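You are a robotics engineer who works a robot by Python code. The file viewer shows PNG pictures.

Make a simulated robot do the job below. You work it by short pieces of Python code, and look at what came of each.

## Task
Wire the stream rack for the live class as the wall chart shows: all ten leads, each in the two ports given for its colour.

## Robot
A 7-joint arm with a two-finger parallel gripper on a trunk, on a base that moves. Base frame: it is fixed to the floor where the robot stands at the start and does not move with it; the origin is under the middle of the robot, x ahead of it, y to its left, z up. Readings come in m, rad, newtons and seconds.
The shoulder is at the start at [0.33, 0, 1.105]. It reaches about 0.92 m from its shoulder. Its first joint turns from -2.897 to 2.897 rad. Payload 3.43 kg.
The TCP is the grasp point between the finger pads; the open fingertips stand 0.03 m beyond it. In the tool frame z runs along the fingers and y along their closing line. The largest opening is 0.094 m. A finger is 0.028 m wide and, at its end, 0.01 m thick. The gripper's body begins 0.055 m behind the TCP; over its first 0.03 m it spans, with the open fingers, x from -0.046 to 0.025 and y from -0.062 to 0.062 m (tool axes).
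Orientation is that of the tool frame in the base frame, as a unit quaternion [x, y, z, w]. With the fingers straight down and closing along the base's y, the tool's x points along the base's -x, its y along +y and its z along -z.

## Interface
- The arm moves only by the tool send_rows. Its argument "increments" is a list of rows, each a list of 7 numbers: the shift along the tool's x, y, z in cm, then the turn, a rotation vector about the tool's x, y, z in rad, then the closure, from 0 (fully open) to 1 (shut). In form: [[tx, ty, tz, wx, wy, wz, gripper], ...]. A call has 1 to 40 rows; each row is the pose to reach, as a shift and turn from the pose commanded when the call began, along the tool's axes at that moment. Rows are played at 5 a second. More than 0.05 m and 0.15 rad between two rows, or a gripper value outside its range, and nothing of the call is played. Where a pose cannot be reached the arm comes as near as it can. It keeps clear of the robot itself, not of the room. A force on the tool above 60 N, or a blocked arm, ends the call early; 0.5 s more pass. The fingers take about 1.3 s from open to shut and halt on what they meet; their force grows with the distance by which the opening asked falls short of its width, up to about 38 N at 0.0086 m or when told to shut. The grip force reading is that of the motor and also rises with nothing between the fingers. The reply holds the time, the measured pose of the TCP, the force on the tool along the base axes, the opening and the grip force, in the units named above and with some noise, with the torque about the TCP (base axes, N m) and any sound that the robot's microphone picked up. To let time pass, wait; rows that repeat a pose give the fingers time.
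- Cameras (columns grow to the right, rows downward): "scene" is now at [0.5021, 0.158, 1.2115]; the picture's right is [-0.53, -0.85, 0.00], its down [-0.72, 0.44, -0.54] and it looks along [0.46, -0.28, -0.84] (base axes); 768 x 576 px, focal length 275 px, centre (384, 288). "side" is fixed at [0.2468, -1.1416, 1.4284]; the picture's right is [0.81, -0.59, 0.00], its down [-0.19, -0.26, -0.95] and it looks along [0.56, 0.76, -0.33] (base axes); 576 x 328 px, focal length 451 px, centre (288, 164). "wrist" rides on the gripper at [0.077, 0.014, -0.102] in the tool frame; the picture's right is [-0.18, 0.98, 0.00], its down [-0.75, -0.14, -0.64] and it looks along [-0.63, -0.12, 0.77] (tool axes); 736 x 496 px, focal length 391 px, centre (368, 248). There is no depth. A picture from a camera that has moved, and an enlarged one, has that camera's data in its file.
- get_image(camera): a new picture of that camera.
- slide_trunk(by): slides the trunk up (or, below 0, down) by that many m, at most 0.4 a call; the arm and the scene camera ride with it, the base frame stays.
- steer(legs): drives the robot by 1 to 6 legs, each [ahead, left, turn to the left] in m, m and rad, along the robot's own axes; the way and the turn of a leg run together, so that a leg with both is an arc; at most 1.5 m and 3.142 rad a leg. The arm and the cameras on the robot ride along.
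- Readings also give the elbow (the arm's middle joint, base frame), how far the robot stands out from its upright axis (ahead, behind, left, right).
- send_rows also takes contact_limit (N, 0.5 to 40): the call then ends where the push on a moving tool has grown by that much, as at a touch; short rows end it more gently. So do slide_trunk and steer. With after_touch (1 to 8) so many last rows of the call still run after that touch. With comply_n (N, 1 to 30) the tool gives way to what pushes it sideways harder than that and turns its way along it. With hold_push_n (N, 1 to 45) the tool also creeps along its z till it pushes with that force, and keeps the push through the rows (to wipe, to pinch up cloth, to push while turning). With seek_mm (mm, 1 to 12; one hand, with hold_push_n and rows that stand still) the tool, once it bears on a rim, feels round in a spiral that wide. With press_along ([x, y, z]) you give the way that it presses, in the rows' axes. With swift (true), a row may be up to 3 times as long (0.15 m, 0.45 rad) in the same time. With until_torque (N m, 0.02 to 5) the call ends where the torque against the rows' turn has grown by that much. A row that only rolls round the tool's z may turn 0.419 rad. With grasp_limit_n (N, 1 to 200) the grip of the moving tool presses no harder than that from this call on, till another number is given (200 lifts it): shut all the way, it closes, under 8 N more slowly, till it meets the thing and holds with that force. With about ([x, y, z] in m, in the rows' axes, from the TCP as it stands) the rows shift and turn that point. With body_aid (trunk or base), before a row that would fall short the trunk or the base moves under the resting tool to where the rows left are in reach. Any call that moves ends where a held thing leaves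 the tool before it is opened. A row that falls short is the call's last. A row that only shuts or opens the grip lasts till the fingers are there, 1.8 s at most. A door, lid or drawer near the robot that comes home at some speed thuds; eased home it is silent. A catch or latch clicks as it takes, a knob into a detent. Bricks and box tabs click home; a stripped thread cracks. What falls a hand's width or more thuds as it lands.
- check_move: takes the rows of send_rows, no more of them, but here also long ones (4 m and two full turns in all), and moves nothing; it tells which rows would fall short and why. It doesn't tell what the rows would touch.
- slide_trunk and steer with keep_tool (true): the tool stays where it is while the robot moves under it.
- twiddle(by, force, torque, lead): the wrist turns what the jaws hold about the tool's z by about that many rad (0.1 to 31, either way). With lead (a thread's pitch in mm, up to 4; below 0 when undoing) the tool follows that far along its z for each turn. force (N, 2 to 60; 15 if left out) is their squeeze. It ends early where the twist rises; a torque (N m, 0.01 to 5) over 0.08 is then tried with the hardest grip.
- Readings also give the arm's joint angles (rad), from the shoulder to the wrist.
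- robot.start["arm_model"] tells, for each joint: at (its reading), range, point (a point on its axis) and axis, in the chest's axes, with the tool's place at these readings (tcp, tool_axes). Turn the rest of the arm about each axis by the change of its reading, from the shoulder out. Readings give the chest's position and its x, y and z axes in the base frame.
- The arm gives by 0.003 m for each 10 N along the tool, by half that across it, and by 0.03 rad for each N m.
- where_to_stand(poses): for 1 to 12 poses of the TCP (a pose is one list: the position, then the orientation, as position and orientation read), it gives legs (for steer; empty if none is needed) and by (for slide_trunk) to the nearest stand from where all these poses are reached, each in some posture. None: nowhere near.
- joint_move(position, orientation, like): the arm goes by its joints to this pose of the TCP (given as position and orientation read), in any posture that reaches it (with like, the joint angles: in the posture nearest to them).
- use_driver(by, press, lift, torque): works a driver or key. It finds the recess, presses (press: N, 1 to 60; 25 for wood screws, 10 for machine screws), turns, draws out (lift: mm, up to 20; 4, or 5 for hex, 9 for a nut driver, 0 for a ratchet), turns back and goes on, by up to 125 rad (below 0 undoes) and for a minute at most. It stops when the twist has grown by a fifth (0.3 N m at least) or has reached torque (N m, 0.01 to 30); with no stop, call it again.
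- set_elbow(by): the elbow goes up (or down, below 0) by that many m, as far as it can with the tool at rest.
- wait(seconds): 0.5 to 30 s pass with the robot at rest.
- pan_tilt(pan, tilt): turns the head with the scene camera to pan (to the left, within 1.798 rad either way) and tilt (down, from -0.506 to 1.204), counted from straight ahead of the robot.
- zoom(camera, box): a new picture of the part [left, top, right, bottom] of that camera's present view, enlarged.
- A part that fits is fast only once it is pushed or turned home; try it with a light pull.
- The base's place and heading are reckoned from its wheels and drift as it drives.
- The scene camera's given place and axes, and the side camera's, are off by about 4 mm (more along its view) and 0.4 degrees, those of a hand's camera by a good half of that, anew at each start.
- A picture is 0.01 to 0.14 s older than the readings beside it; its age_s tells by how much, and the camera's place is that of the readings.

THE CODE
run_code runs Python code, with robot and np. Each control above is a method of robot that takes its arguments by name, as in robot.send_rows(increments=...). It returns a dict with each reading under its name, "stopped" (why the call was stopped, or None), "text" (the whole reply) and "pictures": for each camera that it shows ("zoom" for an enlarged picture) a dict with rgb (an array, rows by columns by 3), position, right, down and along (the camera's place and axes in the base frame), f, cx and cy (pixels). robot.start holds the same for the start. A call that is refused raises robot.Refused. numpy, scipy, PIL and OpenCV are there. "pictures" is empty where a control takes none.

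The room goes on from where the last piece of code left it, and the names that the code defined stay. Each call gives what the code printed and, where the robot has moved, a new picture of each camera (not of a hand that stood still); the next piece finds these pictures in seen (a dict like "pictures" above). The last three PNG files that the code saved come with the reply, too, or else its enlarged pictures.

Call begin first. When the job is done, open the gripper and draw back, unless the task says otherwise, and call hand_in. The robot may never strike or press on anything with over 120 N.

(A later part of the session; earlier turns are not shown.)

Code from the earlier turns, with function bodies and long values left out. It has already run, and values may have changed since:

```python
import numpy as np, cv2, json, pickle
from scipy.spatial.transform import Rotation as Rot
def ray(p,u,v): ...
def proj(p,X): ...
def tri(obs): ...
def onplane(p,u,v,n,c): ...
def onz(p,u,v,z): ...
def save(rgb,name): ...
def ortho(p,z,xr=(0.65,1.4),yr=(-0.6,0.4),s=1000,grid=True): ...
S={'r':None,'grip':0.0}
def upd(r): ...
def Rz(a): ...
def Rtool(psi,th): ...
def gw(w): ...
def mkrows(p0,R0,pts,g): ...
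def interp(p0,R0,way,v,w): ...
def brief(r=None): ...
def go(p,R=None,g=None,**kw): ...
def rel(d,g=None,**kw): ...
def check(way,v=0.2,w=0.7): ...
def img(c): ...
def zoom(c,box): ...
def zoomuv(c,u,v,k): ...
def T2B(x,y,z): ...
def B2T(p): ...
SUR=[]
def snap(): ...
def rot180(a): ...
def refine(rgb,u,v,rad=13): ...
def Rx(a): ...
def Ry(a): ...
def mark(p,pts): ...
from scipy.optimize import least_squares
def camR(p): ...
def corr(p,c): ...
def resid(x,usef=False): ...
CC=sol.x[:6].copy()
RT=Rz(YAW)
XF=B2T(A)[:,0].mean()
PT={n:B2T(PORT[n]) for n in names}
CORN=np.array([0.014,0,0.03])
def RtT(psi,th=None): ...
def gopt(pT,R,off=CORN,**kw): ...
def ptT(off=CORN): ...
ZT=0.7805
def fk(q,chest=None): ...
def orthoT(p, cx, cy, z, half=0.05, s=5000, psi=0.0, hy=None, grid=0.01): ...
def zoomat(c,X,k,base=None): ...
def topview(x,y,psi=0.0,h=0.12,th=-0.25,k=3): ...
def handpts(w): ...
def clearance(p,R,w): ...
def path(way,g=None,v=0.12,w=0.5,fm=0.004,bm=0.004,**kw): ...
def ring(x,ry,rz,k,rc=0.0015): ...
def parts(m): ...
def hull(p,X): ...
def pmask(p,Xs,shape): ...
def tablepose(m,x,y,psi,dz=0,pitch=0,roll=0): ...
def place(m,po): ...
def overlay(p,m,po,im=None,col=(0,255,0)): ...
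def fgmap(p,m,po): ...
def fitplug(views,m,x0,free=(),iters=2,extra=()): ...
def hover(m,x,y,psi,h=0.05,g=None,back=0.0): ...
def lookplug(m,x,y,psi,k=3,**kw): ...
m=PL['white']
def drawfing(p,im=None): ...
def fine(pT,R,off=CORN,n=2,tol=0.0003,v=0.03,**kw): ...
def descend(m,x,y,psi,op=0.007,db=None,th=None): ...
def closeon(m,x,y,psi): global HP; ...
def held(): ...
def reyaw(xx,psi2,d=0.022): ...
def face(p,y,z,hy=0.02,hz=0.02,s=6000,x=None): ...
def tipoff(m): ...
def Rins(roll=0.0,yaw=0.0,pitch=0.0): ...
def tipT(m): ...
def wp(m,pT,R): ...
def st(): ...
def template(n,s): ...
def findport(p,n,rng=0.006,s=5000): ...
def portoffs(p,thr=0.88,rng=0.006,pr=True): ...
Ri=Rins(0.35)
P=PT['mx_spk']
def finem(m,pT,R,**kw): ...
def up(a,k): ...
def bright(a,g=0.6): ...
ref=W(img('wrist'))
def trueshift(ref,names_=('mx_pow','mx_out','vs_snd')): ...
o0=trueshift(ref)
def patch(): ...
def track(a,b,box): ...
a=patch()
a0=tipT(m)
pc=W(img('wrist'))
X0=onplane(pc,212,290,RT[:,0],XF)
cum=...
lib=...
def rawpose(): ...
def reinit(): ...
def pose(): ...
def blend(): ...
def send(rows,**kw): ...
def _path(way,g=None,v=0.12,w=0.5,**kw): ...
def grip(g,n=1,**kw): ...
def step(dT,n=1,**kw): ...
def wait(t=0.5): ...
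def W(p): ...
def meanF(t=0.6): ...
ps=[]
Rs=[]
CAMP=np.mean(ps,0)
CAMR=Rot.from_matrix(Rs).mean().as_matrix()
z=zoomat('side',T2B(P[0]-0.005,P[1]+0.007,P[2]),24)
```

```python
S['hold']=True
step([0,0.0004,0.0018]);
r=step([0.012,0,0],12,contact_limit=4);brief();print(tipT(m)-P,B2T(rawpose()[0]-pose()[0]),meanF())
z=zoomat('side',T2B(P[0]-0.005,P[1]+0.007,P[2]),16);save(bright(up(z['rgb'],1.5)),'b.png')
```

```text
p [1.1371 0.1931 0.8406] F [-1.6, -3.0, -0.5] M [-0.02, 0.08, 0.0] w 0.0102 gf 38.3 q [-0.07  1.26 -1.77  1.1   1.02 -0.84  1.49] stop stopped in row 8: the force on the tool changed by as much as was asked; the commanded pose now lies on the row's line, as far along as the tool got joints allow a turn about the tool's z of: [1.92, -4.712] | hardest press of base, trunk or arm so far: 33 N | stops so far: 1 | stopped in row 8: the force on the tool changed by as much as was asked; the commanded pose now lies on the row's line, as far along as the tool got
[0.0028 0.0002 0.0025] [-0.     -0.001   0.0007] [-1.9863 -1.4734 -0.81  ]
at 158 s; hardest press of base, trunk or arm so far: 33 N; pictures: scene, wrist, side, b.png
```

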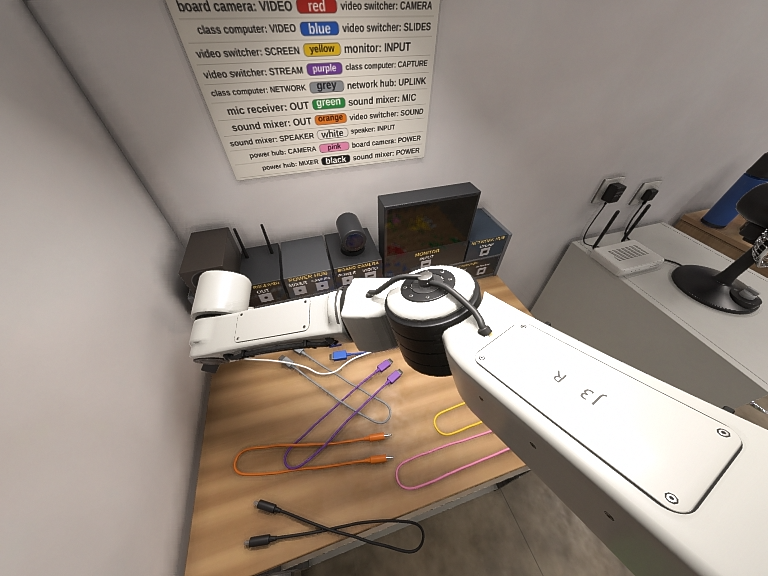

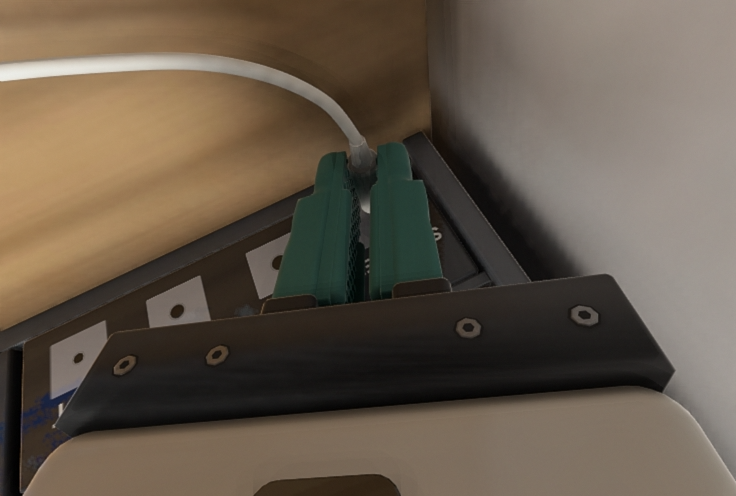

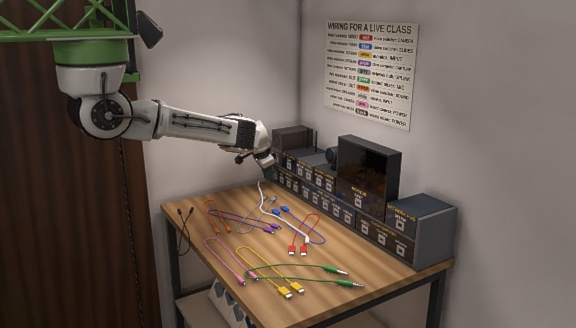

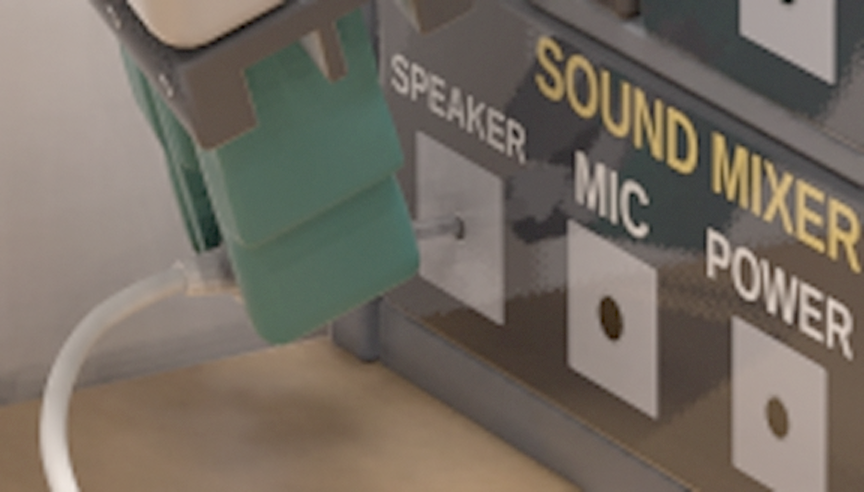

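```python
def rep(): 
    r=S['r'];snd=[l for l in r['text'].split('\n') if 'sound' in l.lower() or 'click' in l.lower() or 'thud' in l.lower()]
    s=bool(r['stopped']);F=meanF();print('tip',np.round((tipT(m)-P)*1000,1),'F',np.round(F,1),'stop',s,snd,'w',r['gripper_width']);return F
step([0,-0.0007,-0.0002]);rep()
for i in range(3):
    r=step([0.002,0,0],2,contact_limit=8);F=rep()
    if F[0]<-6: break
z=zoomat('side',T2B(P[0]-0.005,P[1]+0.007,P[2]),16);save(bright(up(z['rgb'],1.5)),'b.png')
```

```text
tip [ 2.8 -0.5  2.3] F [-2.  -1.8 -1.2] stop False [] w 0.0102
tip [ 4.8 -0.5  2.3] F [-2.8 -1.1 -1.7] stop False [] w 0.0102
tip [ 6.8 -0.5  2.3] F [-3.  -2.  -1.8] stop False [] w 0.0102
tip [ 8.8 -0.5  2.3] F [-3.  -2.1 -1.6] stop False [] w 0.0102
at 163 s; hardest press of base, trunk or arm so far: 33 N; pictures: scene, wrist, side, b.png
```

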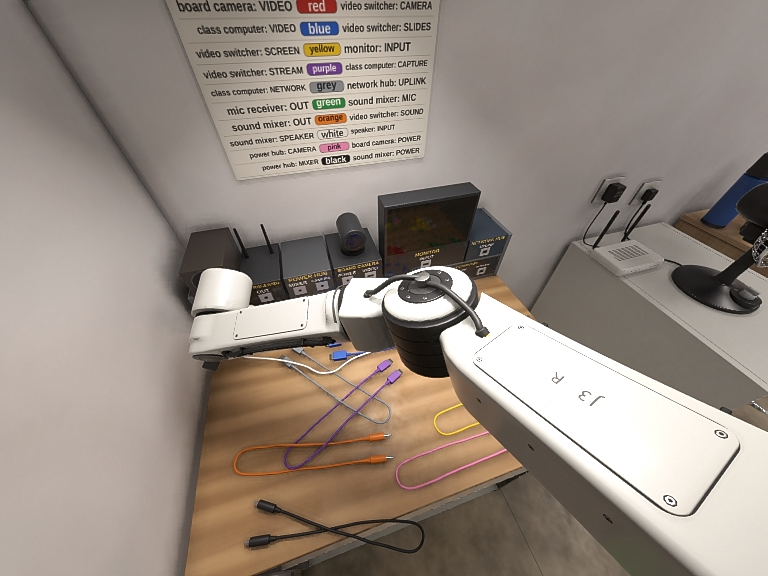

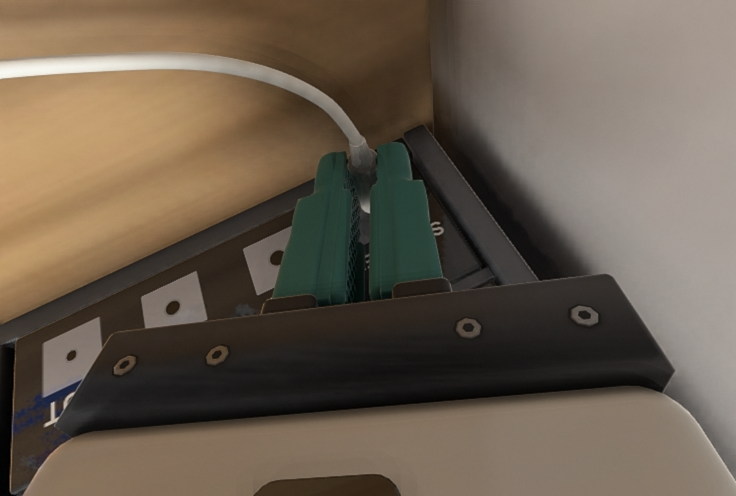

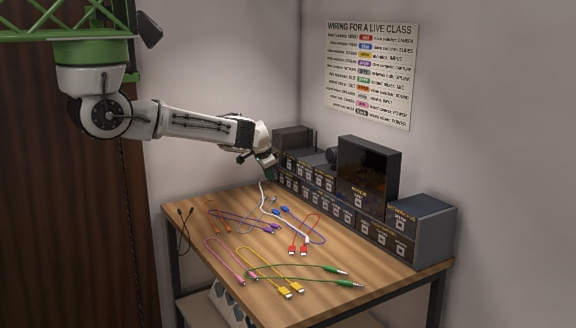

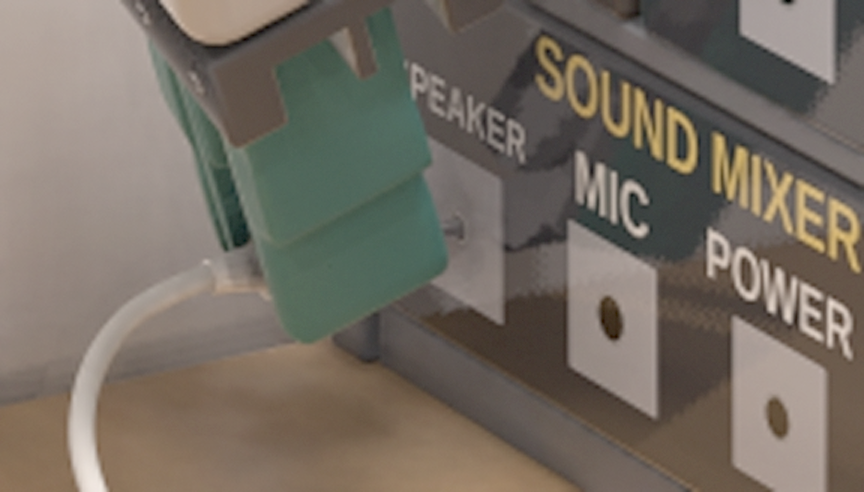

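```python
step([0,-0.0006,-0.0005]);rep()
for i in range(6):
    r=step([0.0015,0,0],2,contact_limit=12);F=rep()
    if F[0]<-12 or r['stopped']: break
print(r['text'])
z=zoomat('side',T2B(P[0]-0.005,P[1]+0.007,P[2]),16);save(bright(up(z['rgb'],1.5)),'b.png')
```

```text
tip [ 8.8 -1.1  1.8] F [-2.6 -1.  -1.4] stop False [] w 0.0102
tip [10.3 -1.1  1.8] F [-3.4 -0.5 -1.8] stop False [] w 0.0102
tip [11.8 -1.1  1.8] F [-6.1 -2.3  0.9] stop False [] w 0.0102
tip [13.3 -1.1  1.8] F [-9.1 -2.9  1.5] stop False [] w 0.0102
tip [14.8 -1.1  1.8] F [-11.3  -4.7   1.1] stop False [] w 0.0102
tip [16.3 -1.1  1.8] F [-11.1  -3.7   0. ] stop False [] w 0.0102
tip [17.8 -1.1  1.8] F [-8.6 -3.  -1.3] stop False [] w 0.0102
clock: 170.9
position: [1.149, 0.1925, 0.8392]
orientation: [0.075, 0.964, 0.162, 0.196]
contact_force: [-9.0, -2.1, -1.7]
moment: [-0.07, 0.29, -0.02]
gripper_width: 0.0102
grasp_force: 38.1
joint angles: [-0.105, 1.265, -1.751, 1.011, 1.082, -0.822, 1.414]
elbow: [0.8312, -0.1028, 1.1055]
joints allow a turn about the tool's z of: [1.92, -4.538]
trunk travel left (down, up): [-0.419, 0.191]
robot x, y, heading: [0.1553, -0.123, -0.079]
stands out: [0.993, 0.45, 0.422, 0.307]
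chest position: [0.4817, -0.1485, 1.2236]
chest axes: [[0.997, -0.0777, -0.0001], [0.0777, 0.997, 0.0], [0.0001, 0.0, 1.0]]
head pan, tilt: [-0.298, 0.799]
heard: snap
hardest press of base, trunk or arm so far: 33 N
stops so far: 1
at 172 s; hardest press of base, trunk or arm so far: 33 N; pictures: scene, wrist, side, b.png
```

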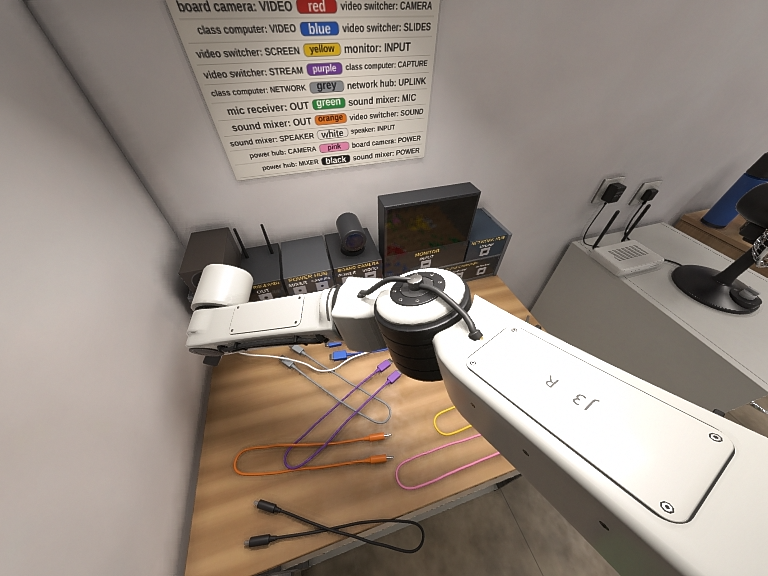

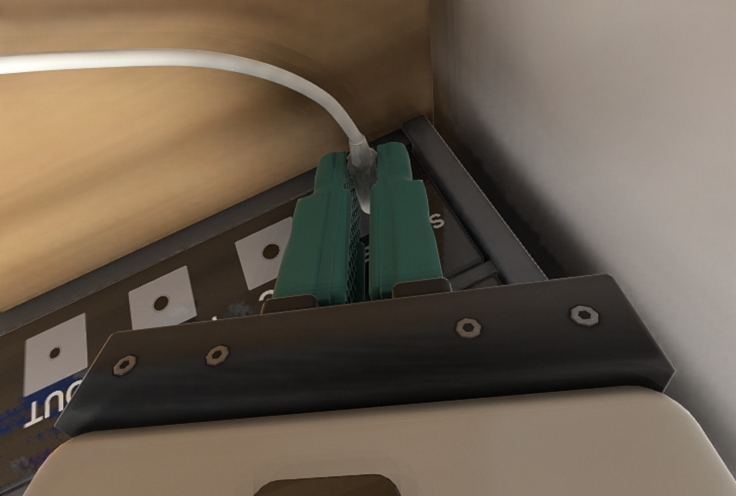

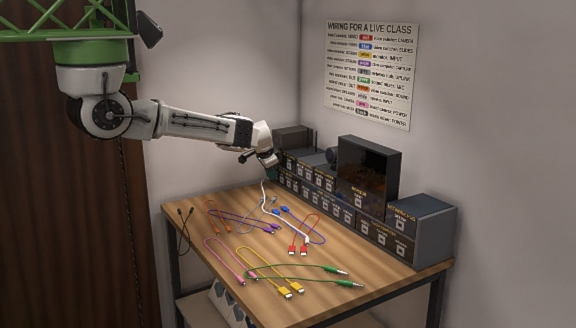

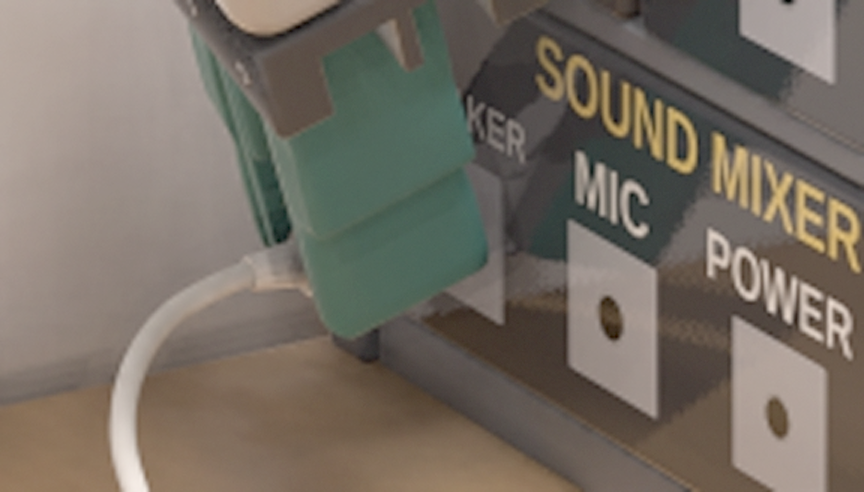

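```python
def rep(): 
    r=S['r'];snd=[l for l in r['text'].split('\n') if l.startswith('heard')]
    s=bool(r['stopped']);F=meanF();snd+=[l for l in S['r']['text'].split('\n') if l.startswith('heard')]
    print('tip',np.round((tipT(m)-P)*1000,1),'F',np.round(F,1),'stop',s,snd,'w',r['gripper_width']);S['snd']=snd;return F
for i in range(6):
    r=step([-0.0008,0,0],1);F=rep()
    if F[0]>1.5: break
step([0.0005,0,0]);rep()
grip(gw(0.022),2);rep()
z=zoomat('wrist',T2B(P[0]-0.015,P[1],P[2]),3);save(rot180(z['rgb']),'a.png')
S['hold']=False
p,R=pose();go(p-R[:,2]*0.03,R,v=0.04,fm=-0.01,bm=0);rep()
z=zoomat('side',T2B(P[0]-0.005,P[1]+0.007,P[2]),16);save(bright(up(z['rgb'],1.5)),'b.png')
```

```text
tip [17.  -1.1  1.8] F [-7.9 -2.8 -2.2] stop False [] w 0.0102
tip [16.2 -1.1  1.8] F [-6.7 -2.8 -0.5] stop False [] w 0.0102
tip [15.4 -1.1  1.8] F [-3.2 -0.7 -1.2] stop False [] w 0.0102
tip [14.6 -1.1  1.8] F [-0.7 -0.4 -2. ] stop False [] w 0.0102
tip [13.8 -1.1  1.8] F [ 2.2 -0.1 -1.8] stop False [] w 0.0102
tip [14.3 -1.1  1.8] F [ 3.2 -0.5 -3.3] stop False [] w 0.0102
tip [14.3 -1.1  1.8] F [-0.2  0.1 -0.1] stop False [] w 0.0221
tip [  2.6 -10.9  27.9] F [ 0.4 -0.2  0. ] stop False [] w 0.0221
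at 181 s; hardest press of base, trunk or arm so far: 33 N; pictures: scene, wrist, side, a.png, b.png
```

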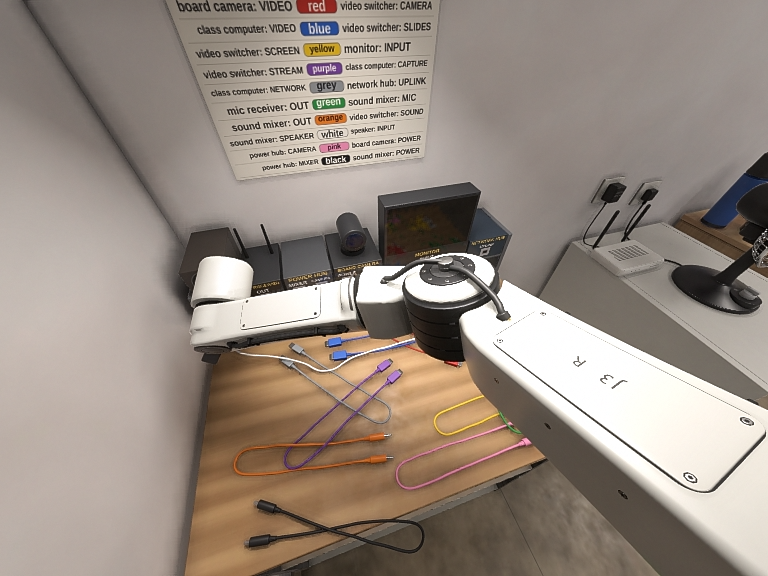

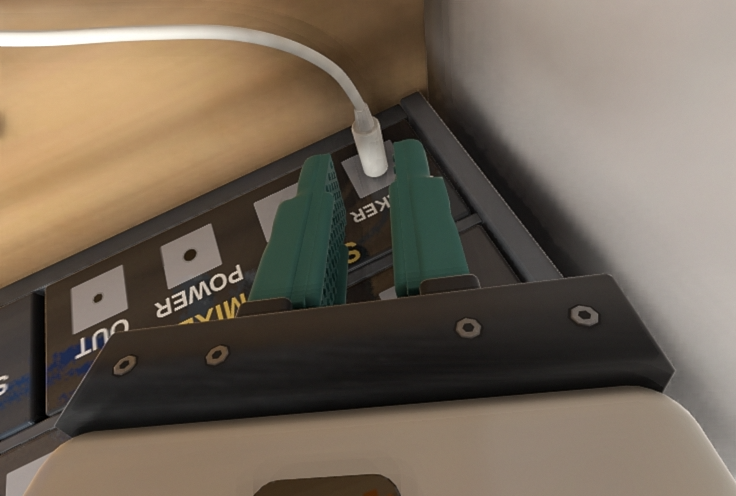

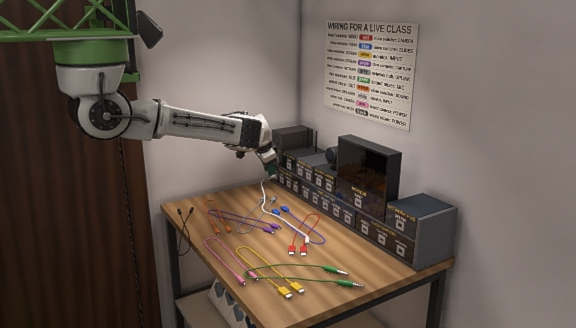

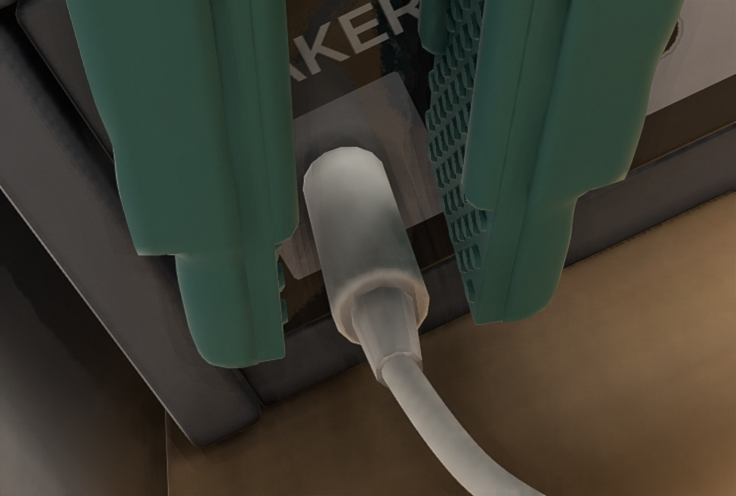

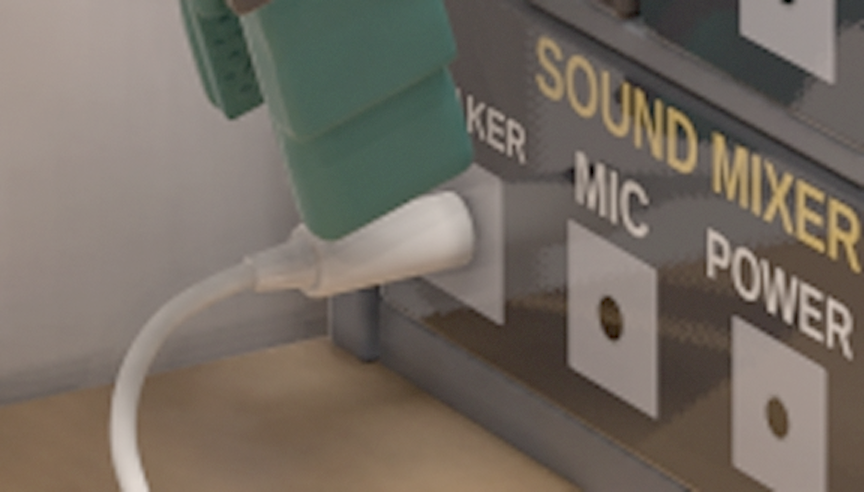

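```python
DB=0.028
def home(y=-0.33):
    p,R=pose();t=B2T(p)
    way=[]
    if t[2]<0.93 or t[0]>1.06: way.append((T2B(min(t[0],1.04),min(t[1],0.2),max(t[2],0.94)),R))
    way.append((T2B(0.92,y,1.02),RtT(0,0.3)))
    return path(way,v=0.18,w=0.7,fm=-0.01,bm=0)
home();wait()
SC=[zoom('scene',b) for b in ([170,260,350,395],[330,220,510,355])]
SD=[zoom('side',b) for b in ([265,150,361,205],[330,195,426,250])]
def calib(pics,prior=(0.005,0.008)):
    ob=[]
    for p in pics:
        for n,f in portoffs(p,0.85,0.016,pr=False).items(): ob.append((p,n,proj(p,T2B(XF,PT[n][1]+f[0],PT[n][2]+f[1]))))
    def res(c): return np.r_[np.concatenate([proj(corr(p,c),T2B(XF,*PT[n][1:]))-uv for p,n,uv in ob]),c[:3]/prior[0],c[3:]/prior[1]]
    s=least_squares(res,np.zeros(6),x_scale=0.001,loss='soft_l1');print(len(ob),s.x,np.sqrt((res(s.x)[:-6]**2).mean()));return s.x
CSC=calib(SC)
def SCN(p): return corr(p,CSC)
def overview(name='a.png',box=(170,250,630,595-20),s=1400):
    z=SCN(zoom('scene',box));S['ov']=z
    save(orthoT(z,0.93,-0.04,ZT+0.005,0.25,s,hy=0.41,grid=0.05),name);return z
z=overview()
print(B2T(z['position']))
```

```text
19 [-0.0003  0.0012  0.0003 -0.005   0.0032  0.0067] 0.5470238443935841
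[0.6806 0.0691 1.3464]
at 186 s; hardest press of base, trunk or arm so far: 33 N; pictures: scene, wrist, side, a.png
```

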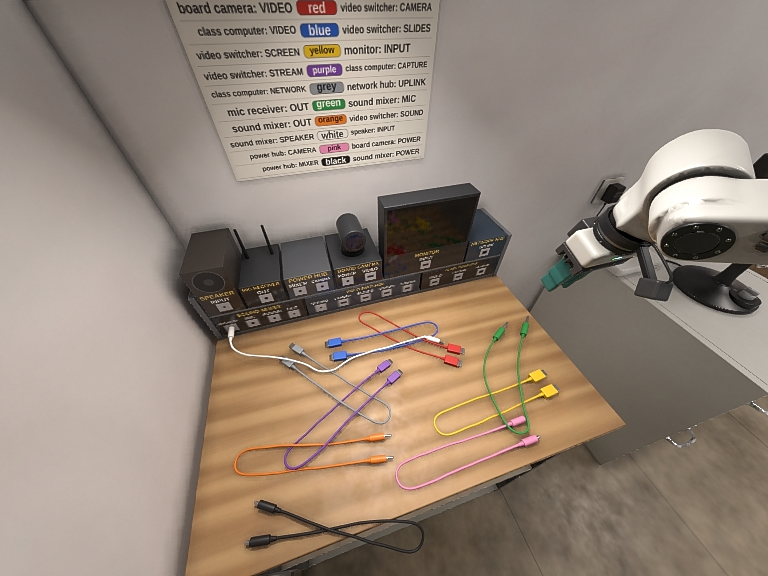

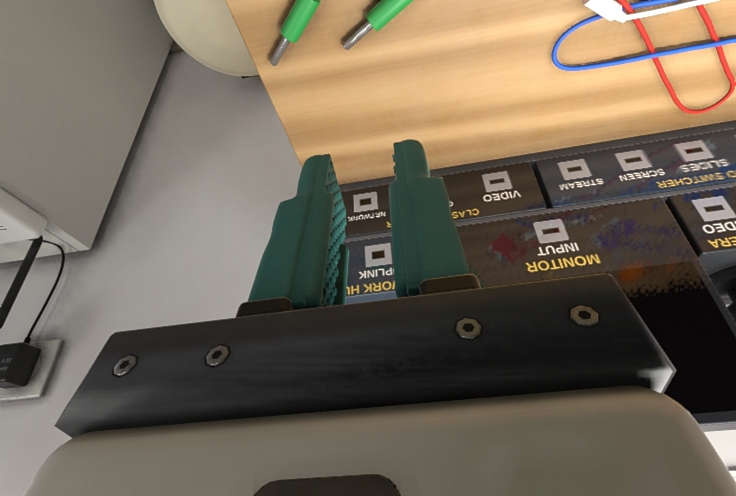

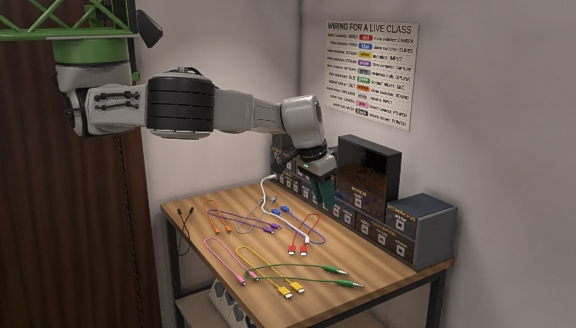

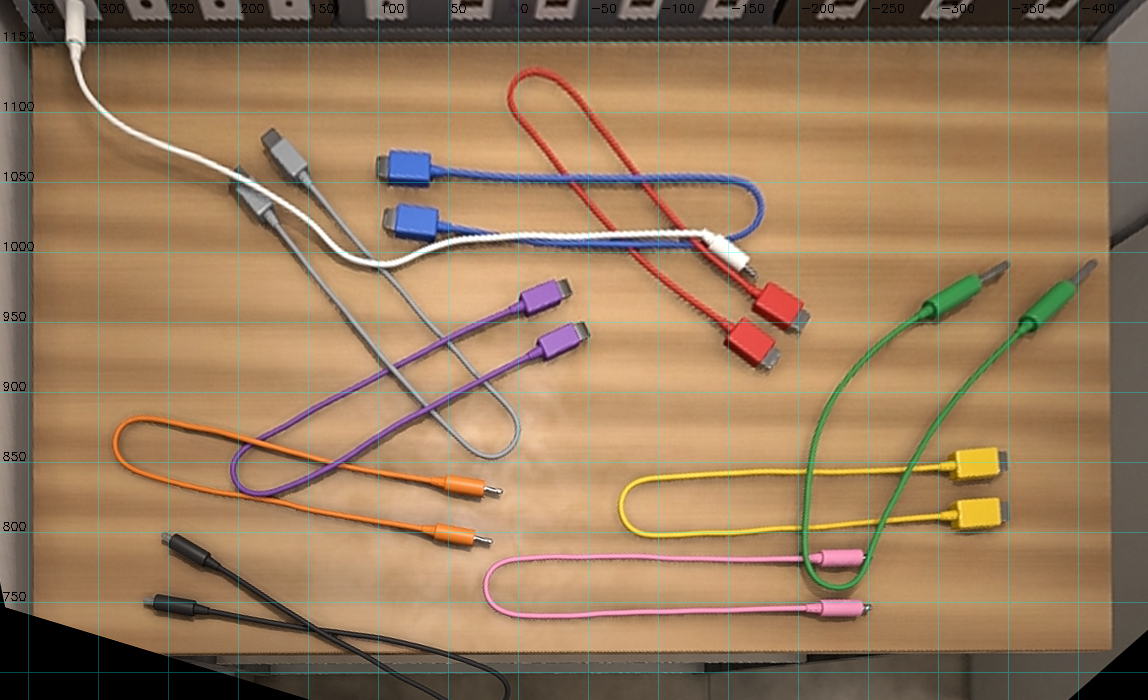

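```python
g0=(0.992,-0.161,-np.pi/2-0.72)
R=RtT(g0[2]); print(check([(T2B(1.01,-0.14,0.87),R)]))
zs=SCN(zoomat('scene',T2B(1.0,-0.15,ZT),6))
save(zs['rgb'],'b.png')
z=topview(0.995,-0.15,psi=-1.0,th=0.0,k=3)
save(orthoT(z,0.995,-0.15,ZT+0.006,0.04,8000,hy=0.05),'a.png')
z2=zoomat('side',T2B(1.0,-0.15,ZT),12);save(z2['rgb'],'c.png')
```

```text
would fall short: row 16, 17 (row 16: joint 6, 7 at its end (1 is at the shoulder); short by 0.01 m and 0.087 rad; another posture of the arm reaches the last pose; with body_aid the robot looks for a place from which the rows are in reach)
tcp [ 0.9946 -0.1452  0.8985] elbow [0.7112, -0.4344, 1.1902] q [ 0.92  1.49 -1.86  1.92  1.39 -1.33  2.06] None
at 188 s; hardest press of base, trunk or arm so far: 33 N; pictures: scene, wrist, side, b.png, a.png, c.png
```

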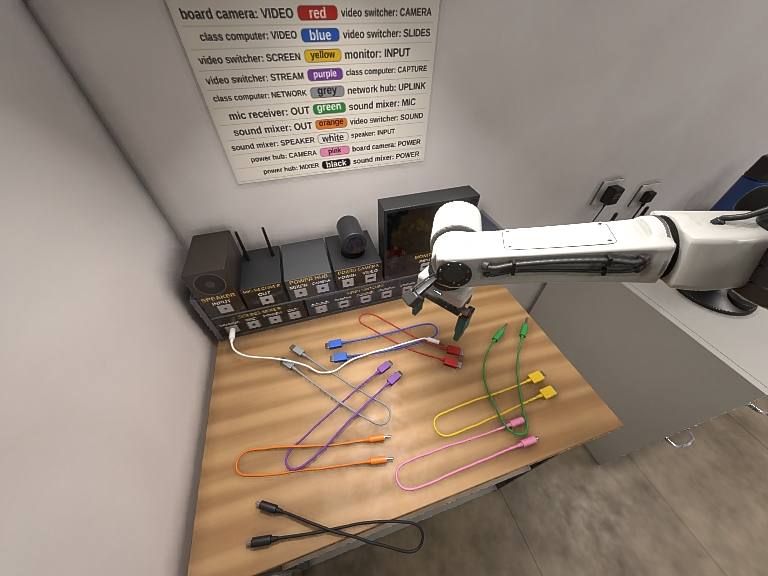

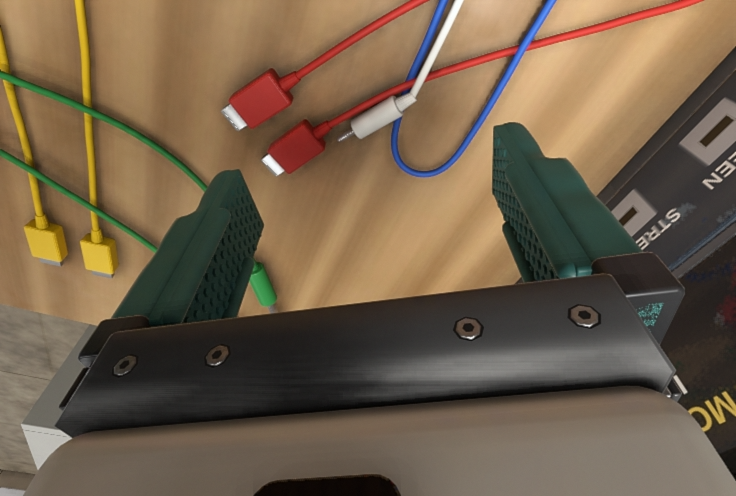

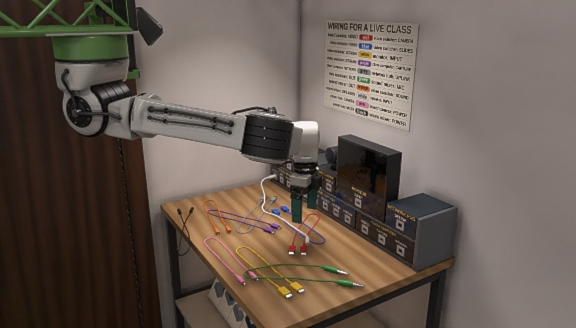

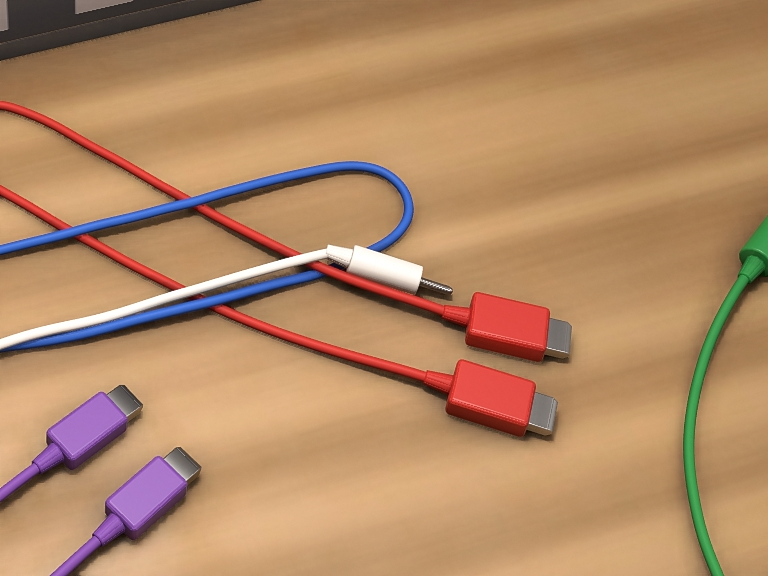

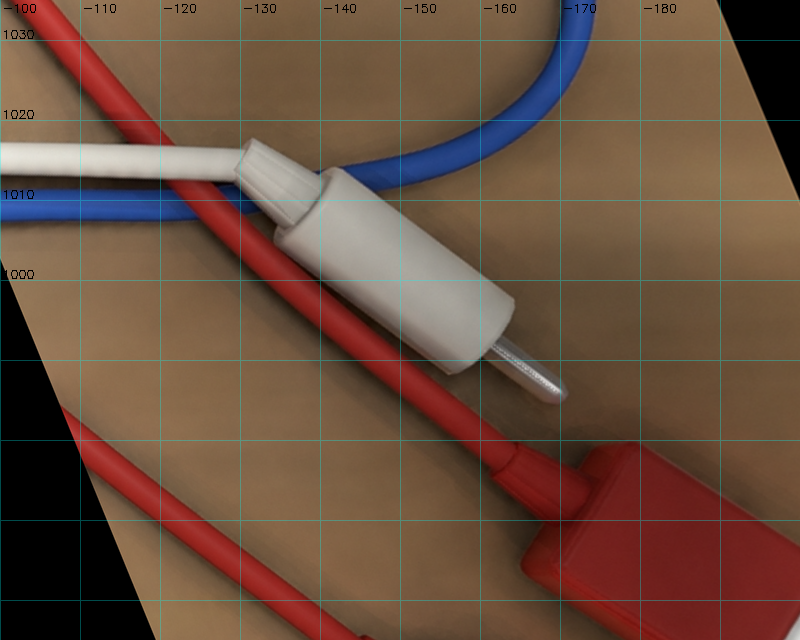

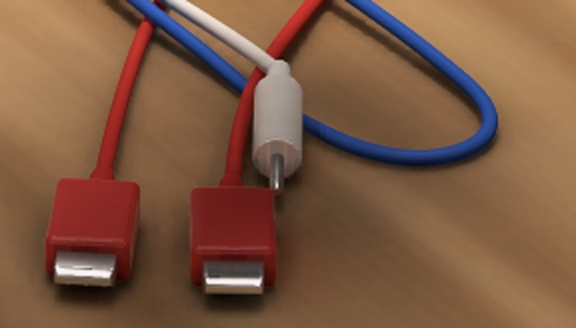

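```python
X,res=tri([(z,*proj(z,T2B(1.0148,-0.129,ZT+0.006))),(zs,330,254)]);print('relief end',B2T(X)-[0,0,ZT],res)
R=RtT(-np.pi/2)
gopt([1.014,-0.100,ZT+0.05],R,g=gw(0.013));gopt([1.014,-0.100,ZT+0.022],R,v=0.05);wait()
z=zoomat('wrist',T2B(1.014,-0.105,ZT+0.01),3);save(rot180(z['rgb']),'a.png')
r=gopt([1.014,-0.100,ZT+0.0055],R,v=0.01,contact_limit=2,fm=-1);print(ptT(),r['stopped']);wait()
z=zoomat('wrist',T2B(1.014,-0.105,ZT+0.01),3);save(rot180(z['rgb']),'b.png')
```

```text
relief end [ 1.0161 -0.1327 -0.0015] [0.0017 0.0017]
[ 1.014  -0.1001  0.786 ] None
at 194 s; hardest press of base, trunk or arm so far: 33 N; pictures: scene, wrist, side, a.png, b.png
```

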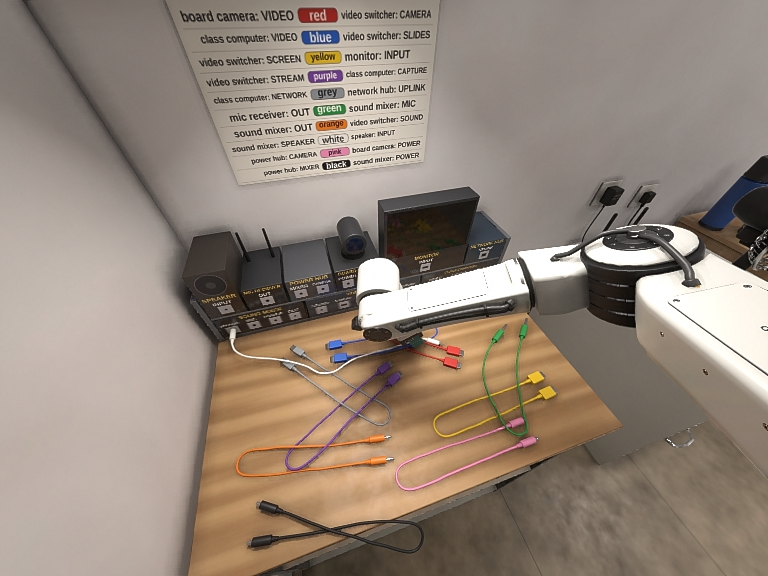

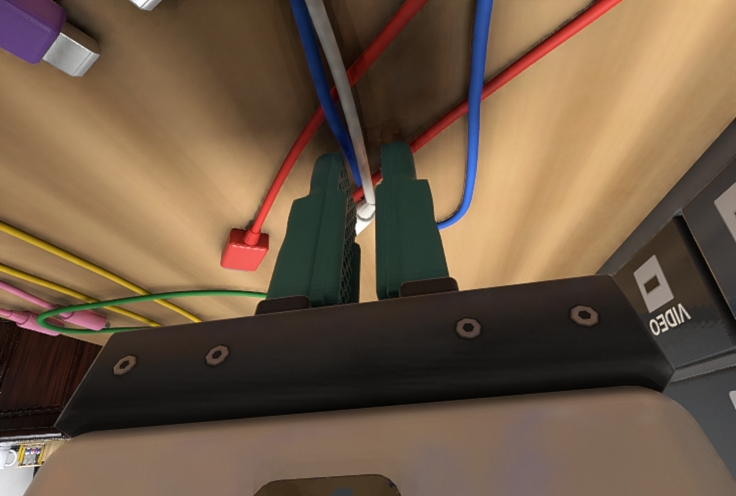

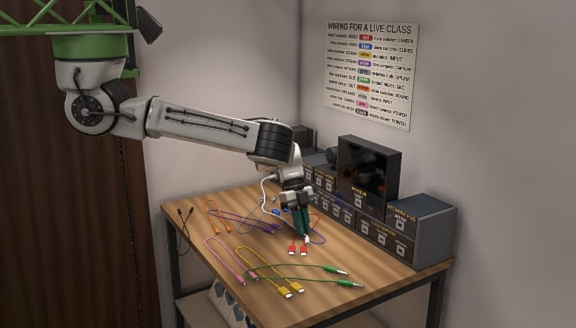

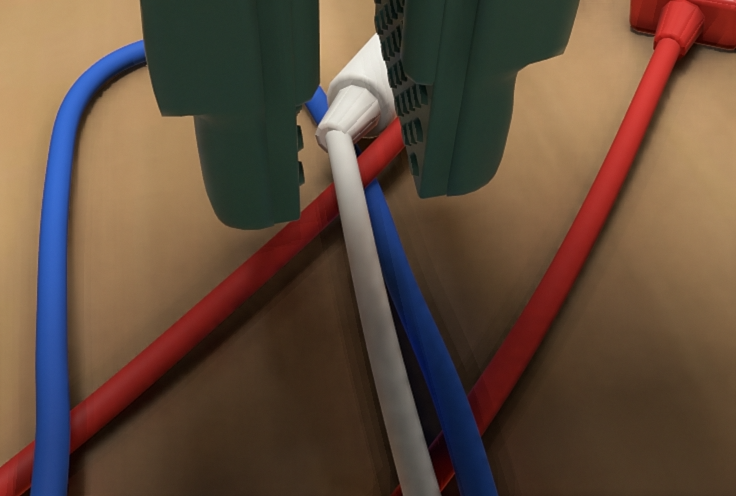

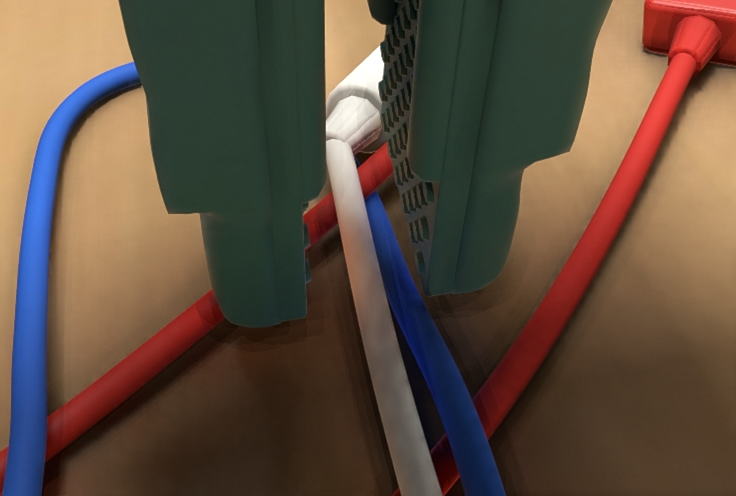

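```python
step([0,0,0.0012]);grip(0.995,2);brief()
step([0,0,0.015],4);wait()
z=zoomat('wrist',T2B(1.014,-0.105,ZT+0.02),2);save(rot180(z['rgb']),'a.png')
z2=zoomat('side',T2B(1.0,-0.13,ZT+0.01),10);save(z2['rgb'],'c.png')
```

```text
p [ 1.0012 -0.1933  0.8194] F [-0.5, -0.5, -0.4] M [0.0, -0.02, 0.0] w 0.0021 gf 38.5 q [ 0.58  1.36 -2.02  1.67  1.16 -1.54  2.81] stop None mean force: [0.07, 0.07, 0.0] | joints allow a turn about the tool's z of: [0.524, -5.934] | hardest press of base, trunk or arm so far: 33 N | stops so far: 1
at 198 s; hardest press of base, trunk or arm so far: 33 N; pictures: scene, wrist, side, a.png, c.png
```

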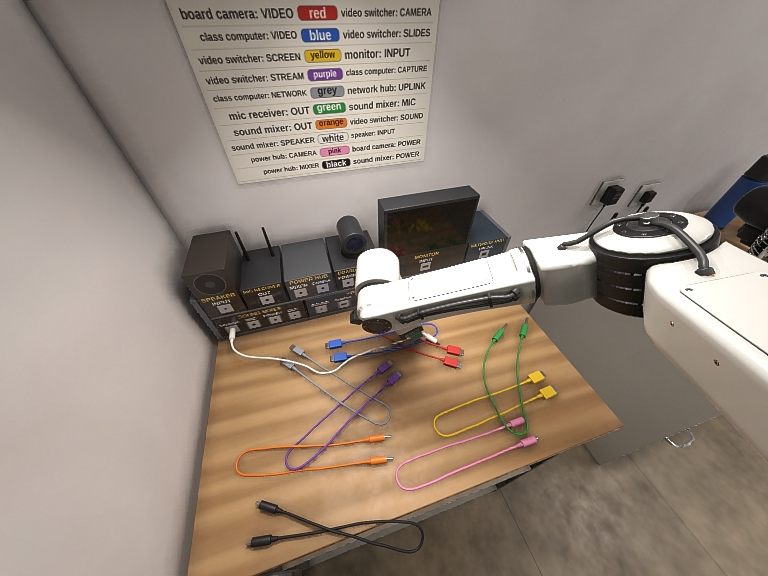

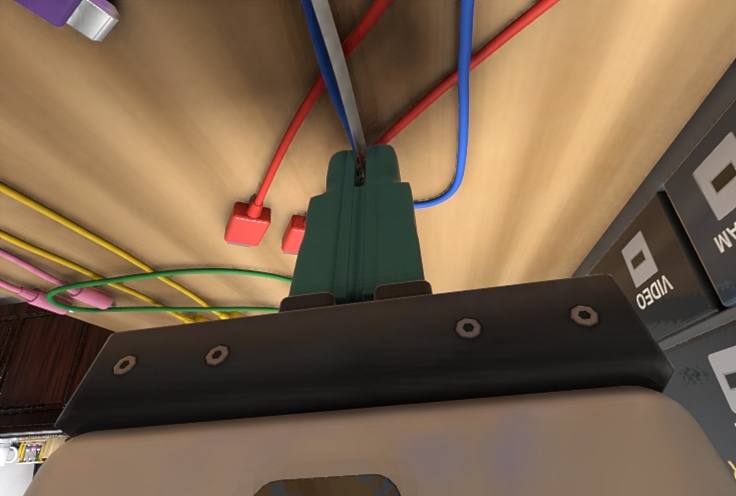

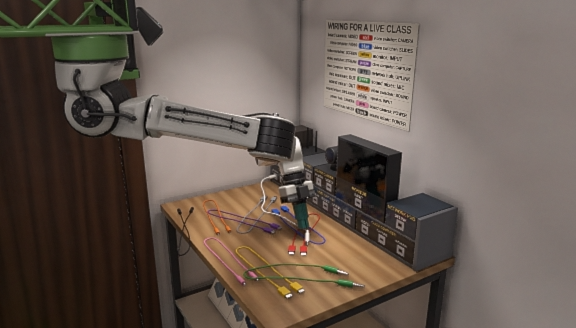

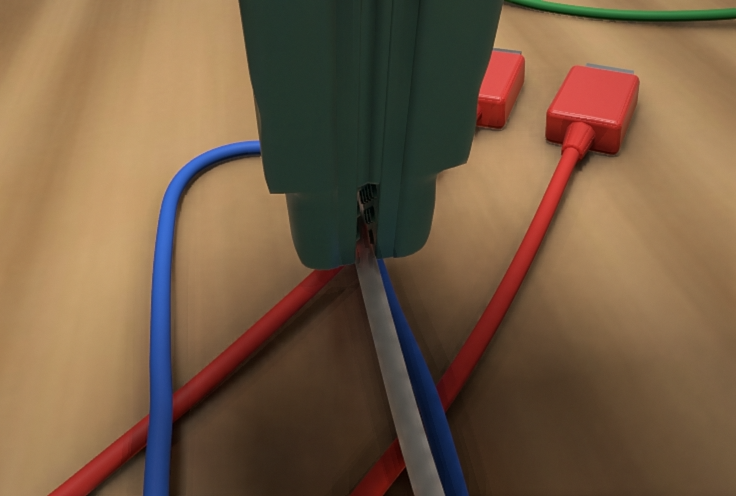

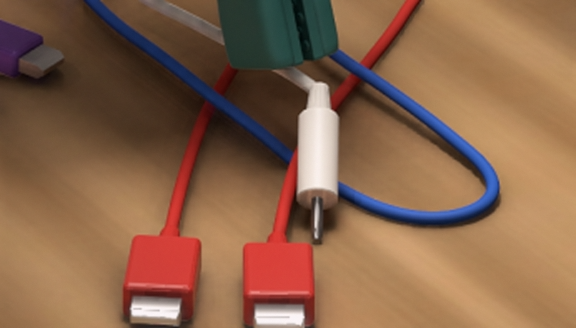

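```python
R1=RtT(-1.2)
def cw(pT,R): return (T2B(*pT)-R@CORN,R)
path([cw([1.01,-0.095,ZT+0.075],R),cw([0.895,-0.06,ZT+0.075],R1),cw([0.895,-0.06,ZT+0.035],R1),cw([0.89,-0.045,ZT+0.004],R1)],v=0.08,fm=0.002)
grip(gw(0.02),2);gopt([0.89,-0.045,ZT+0.06],R1,fm=0);wait()
zs=SCN(zoomat('scene',T2B(0.89,-0.09,ZT),5));save(orthoT(zs,0.89,-0.09,ZT+0.006,0.06,5000,hy=0.08),'b.png')
z=W(img('wrist'));save(orthoT(z,0.89,-0.09,ZT+0.006,0.06,5000,hy=0.08),'a.png')
```

```text
at 207 s; hardest press of base, trunk or arm so far: 33 N; pictures: scene, wrist, side, b.png, a.png
```

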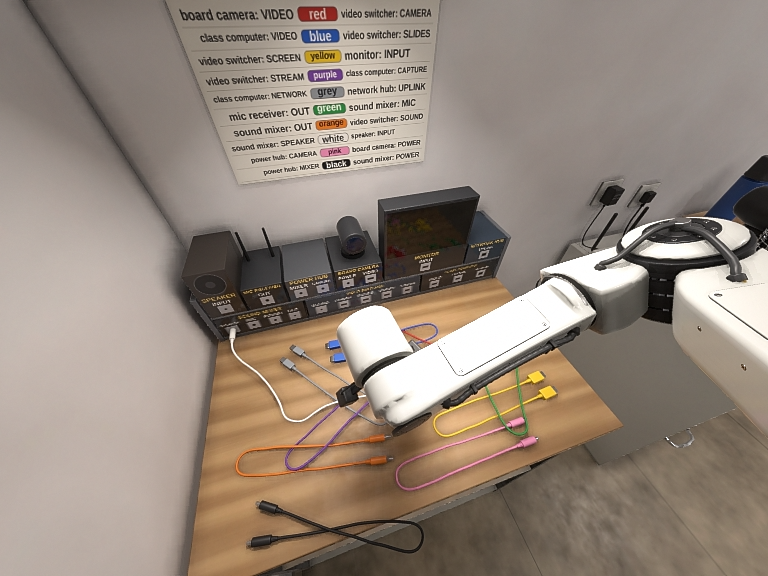

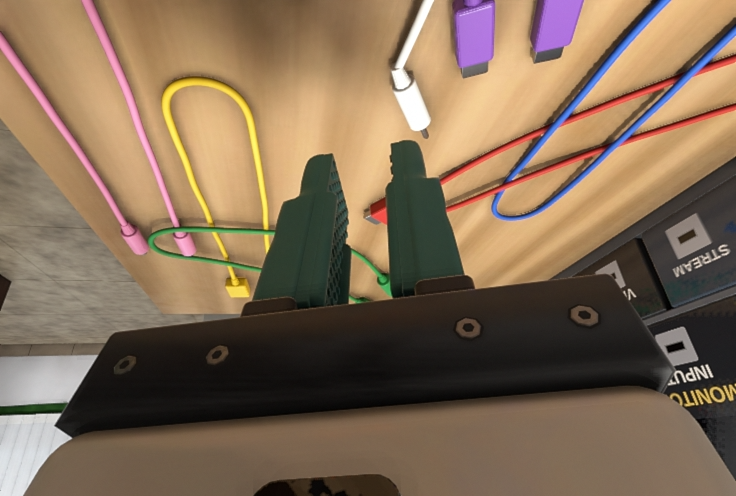

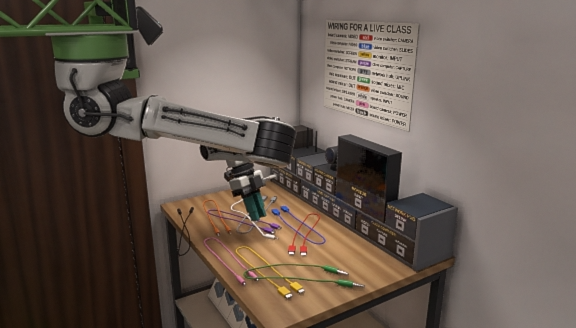

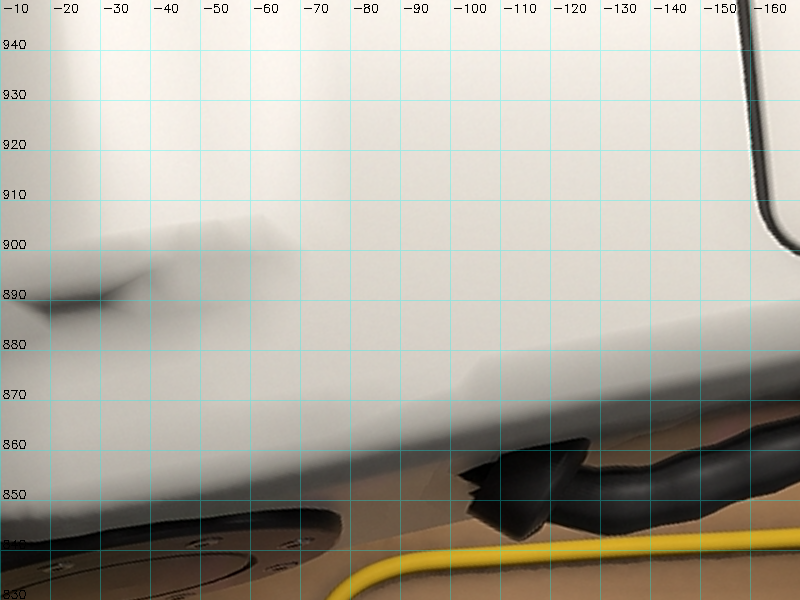

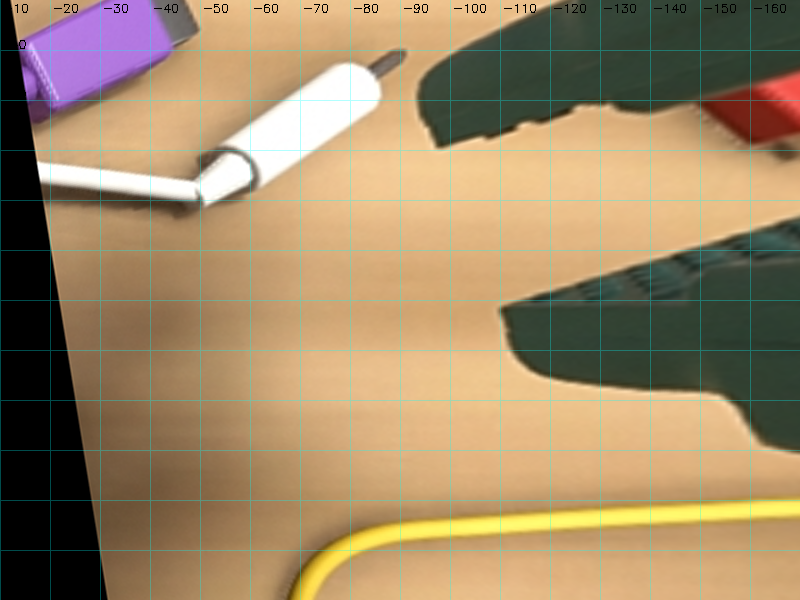

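```python
def hover(m,x,y,psi,h=0.05,g=None,back=0.0):
    a=np.array([np.cos(psi),np.sin(psi)]); c=np.array([x,y])-a*(DB+back)
    R=RtT(psi)
    gopt([*c,ZT+h+0.006],R,g=gw(0.04) if g is None else g)
    gopt([*c,ZT+h+0.003],R);gopt([*c,ZT+h],R);wait()
def descend(m,x,y,psi,op=0.007,db=None,th=None):
    a=np.array([np.cos(psi),np.sin(psi)]); c=np.array([x,y])-a*(DB if db is None else db); R=RtT(psi,th)
    g=gw(m['w']+op);S['hold']=True
    gopt([*c,ZT+0.025],R,g=g,v=0.06);grip(g,1)
    r=gopt([*c,ZT+0.004],R,v=0.02,contact_limit=3,fm=-1)
    if r['stopped']: brief(); print(ptT()); S['hold']=False; raise Exception('early touch')
    r=gopt([*c,ZT-0.004],R,v=0.005,contact_limit=2,fm=-1)
    print('touch',np.round((ptT()-[*c,ZT])*1000,1),r['contact_force'],bool(r['stopped']))
    return r
def closeon(m,x,y,psi):
    global HP
    zc=ptT()[2]
    step([0,0,0.0004])
    r=grip(1.0,3);print('w',r['gripper_width'],'gf',r['grasp_force'],'F',r['contact_force'])
    p,R=pose(); po=tablepose(m,x,y,psi,dz=zc-ZT)
    o=R.T@(po[0]-p); o[1]=0
    Rp=R.T@Rz(np.arctan2(-R[0,1],R[1,1]))
    HP=[o,Rp]; print('in hand',o);S['hold']=False
def inhand(m,name='b.png'):
    z=zoomat('wrist',held()[0]-held()[1][:,0]*0.015,4); save(rot180(bright(overlay(z,m,held()),0.8)),name);return z
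g0=(0.9325,-0.080,-1.0)
hover(m,*g0);xx,z=lookplug(m,*g0)
descend(m,*xx);closeon(m,*xx);step([0,0,0.03],5);wait();z=inhand(m)
```

```text
plug [ 0.9303 -0.0813 -0.9676]
touch [-0.   0.  -0.7] [-0.2, 0.1, 1.3] True
w 0.0103 gf 38.4 F [-0.1, 0.0, 1.2]
in hand [-0.014   0.      0.0358]
at 218 s; hardest press of base, trunk or arm so far: 33 N; pictures: scene, wrist, side, a.png, b.png
```

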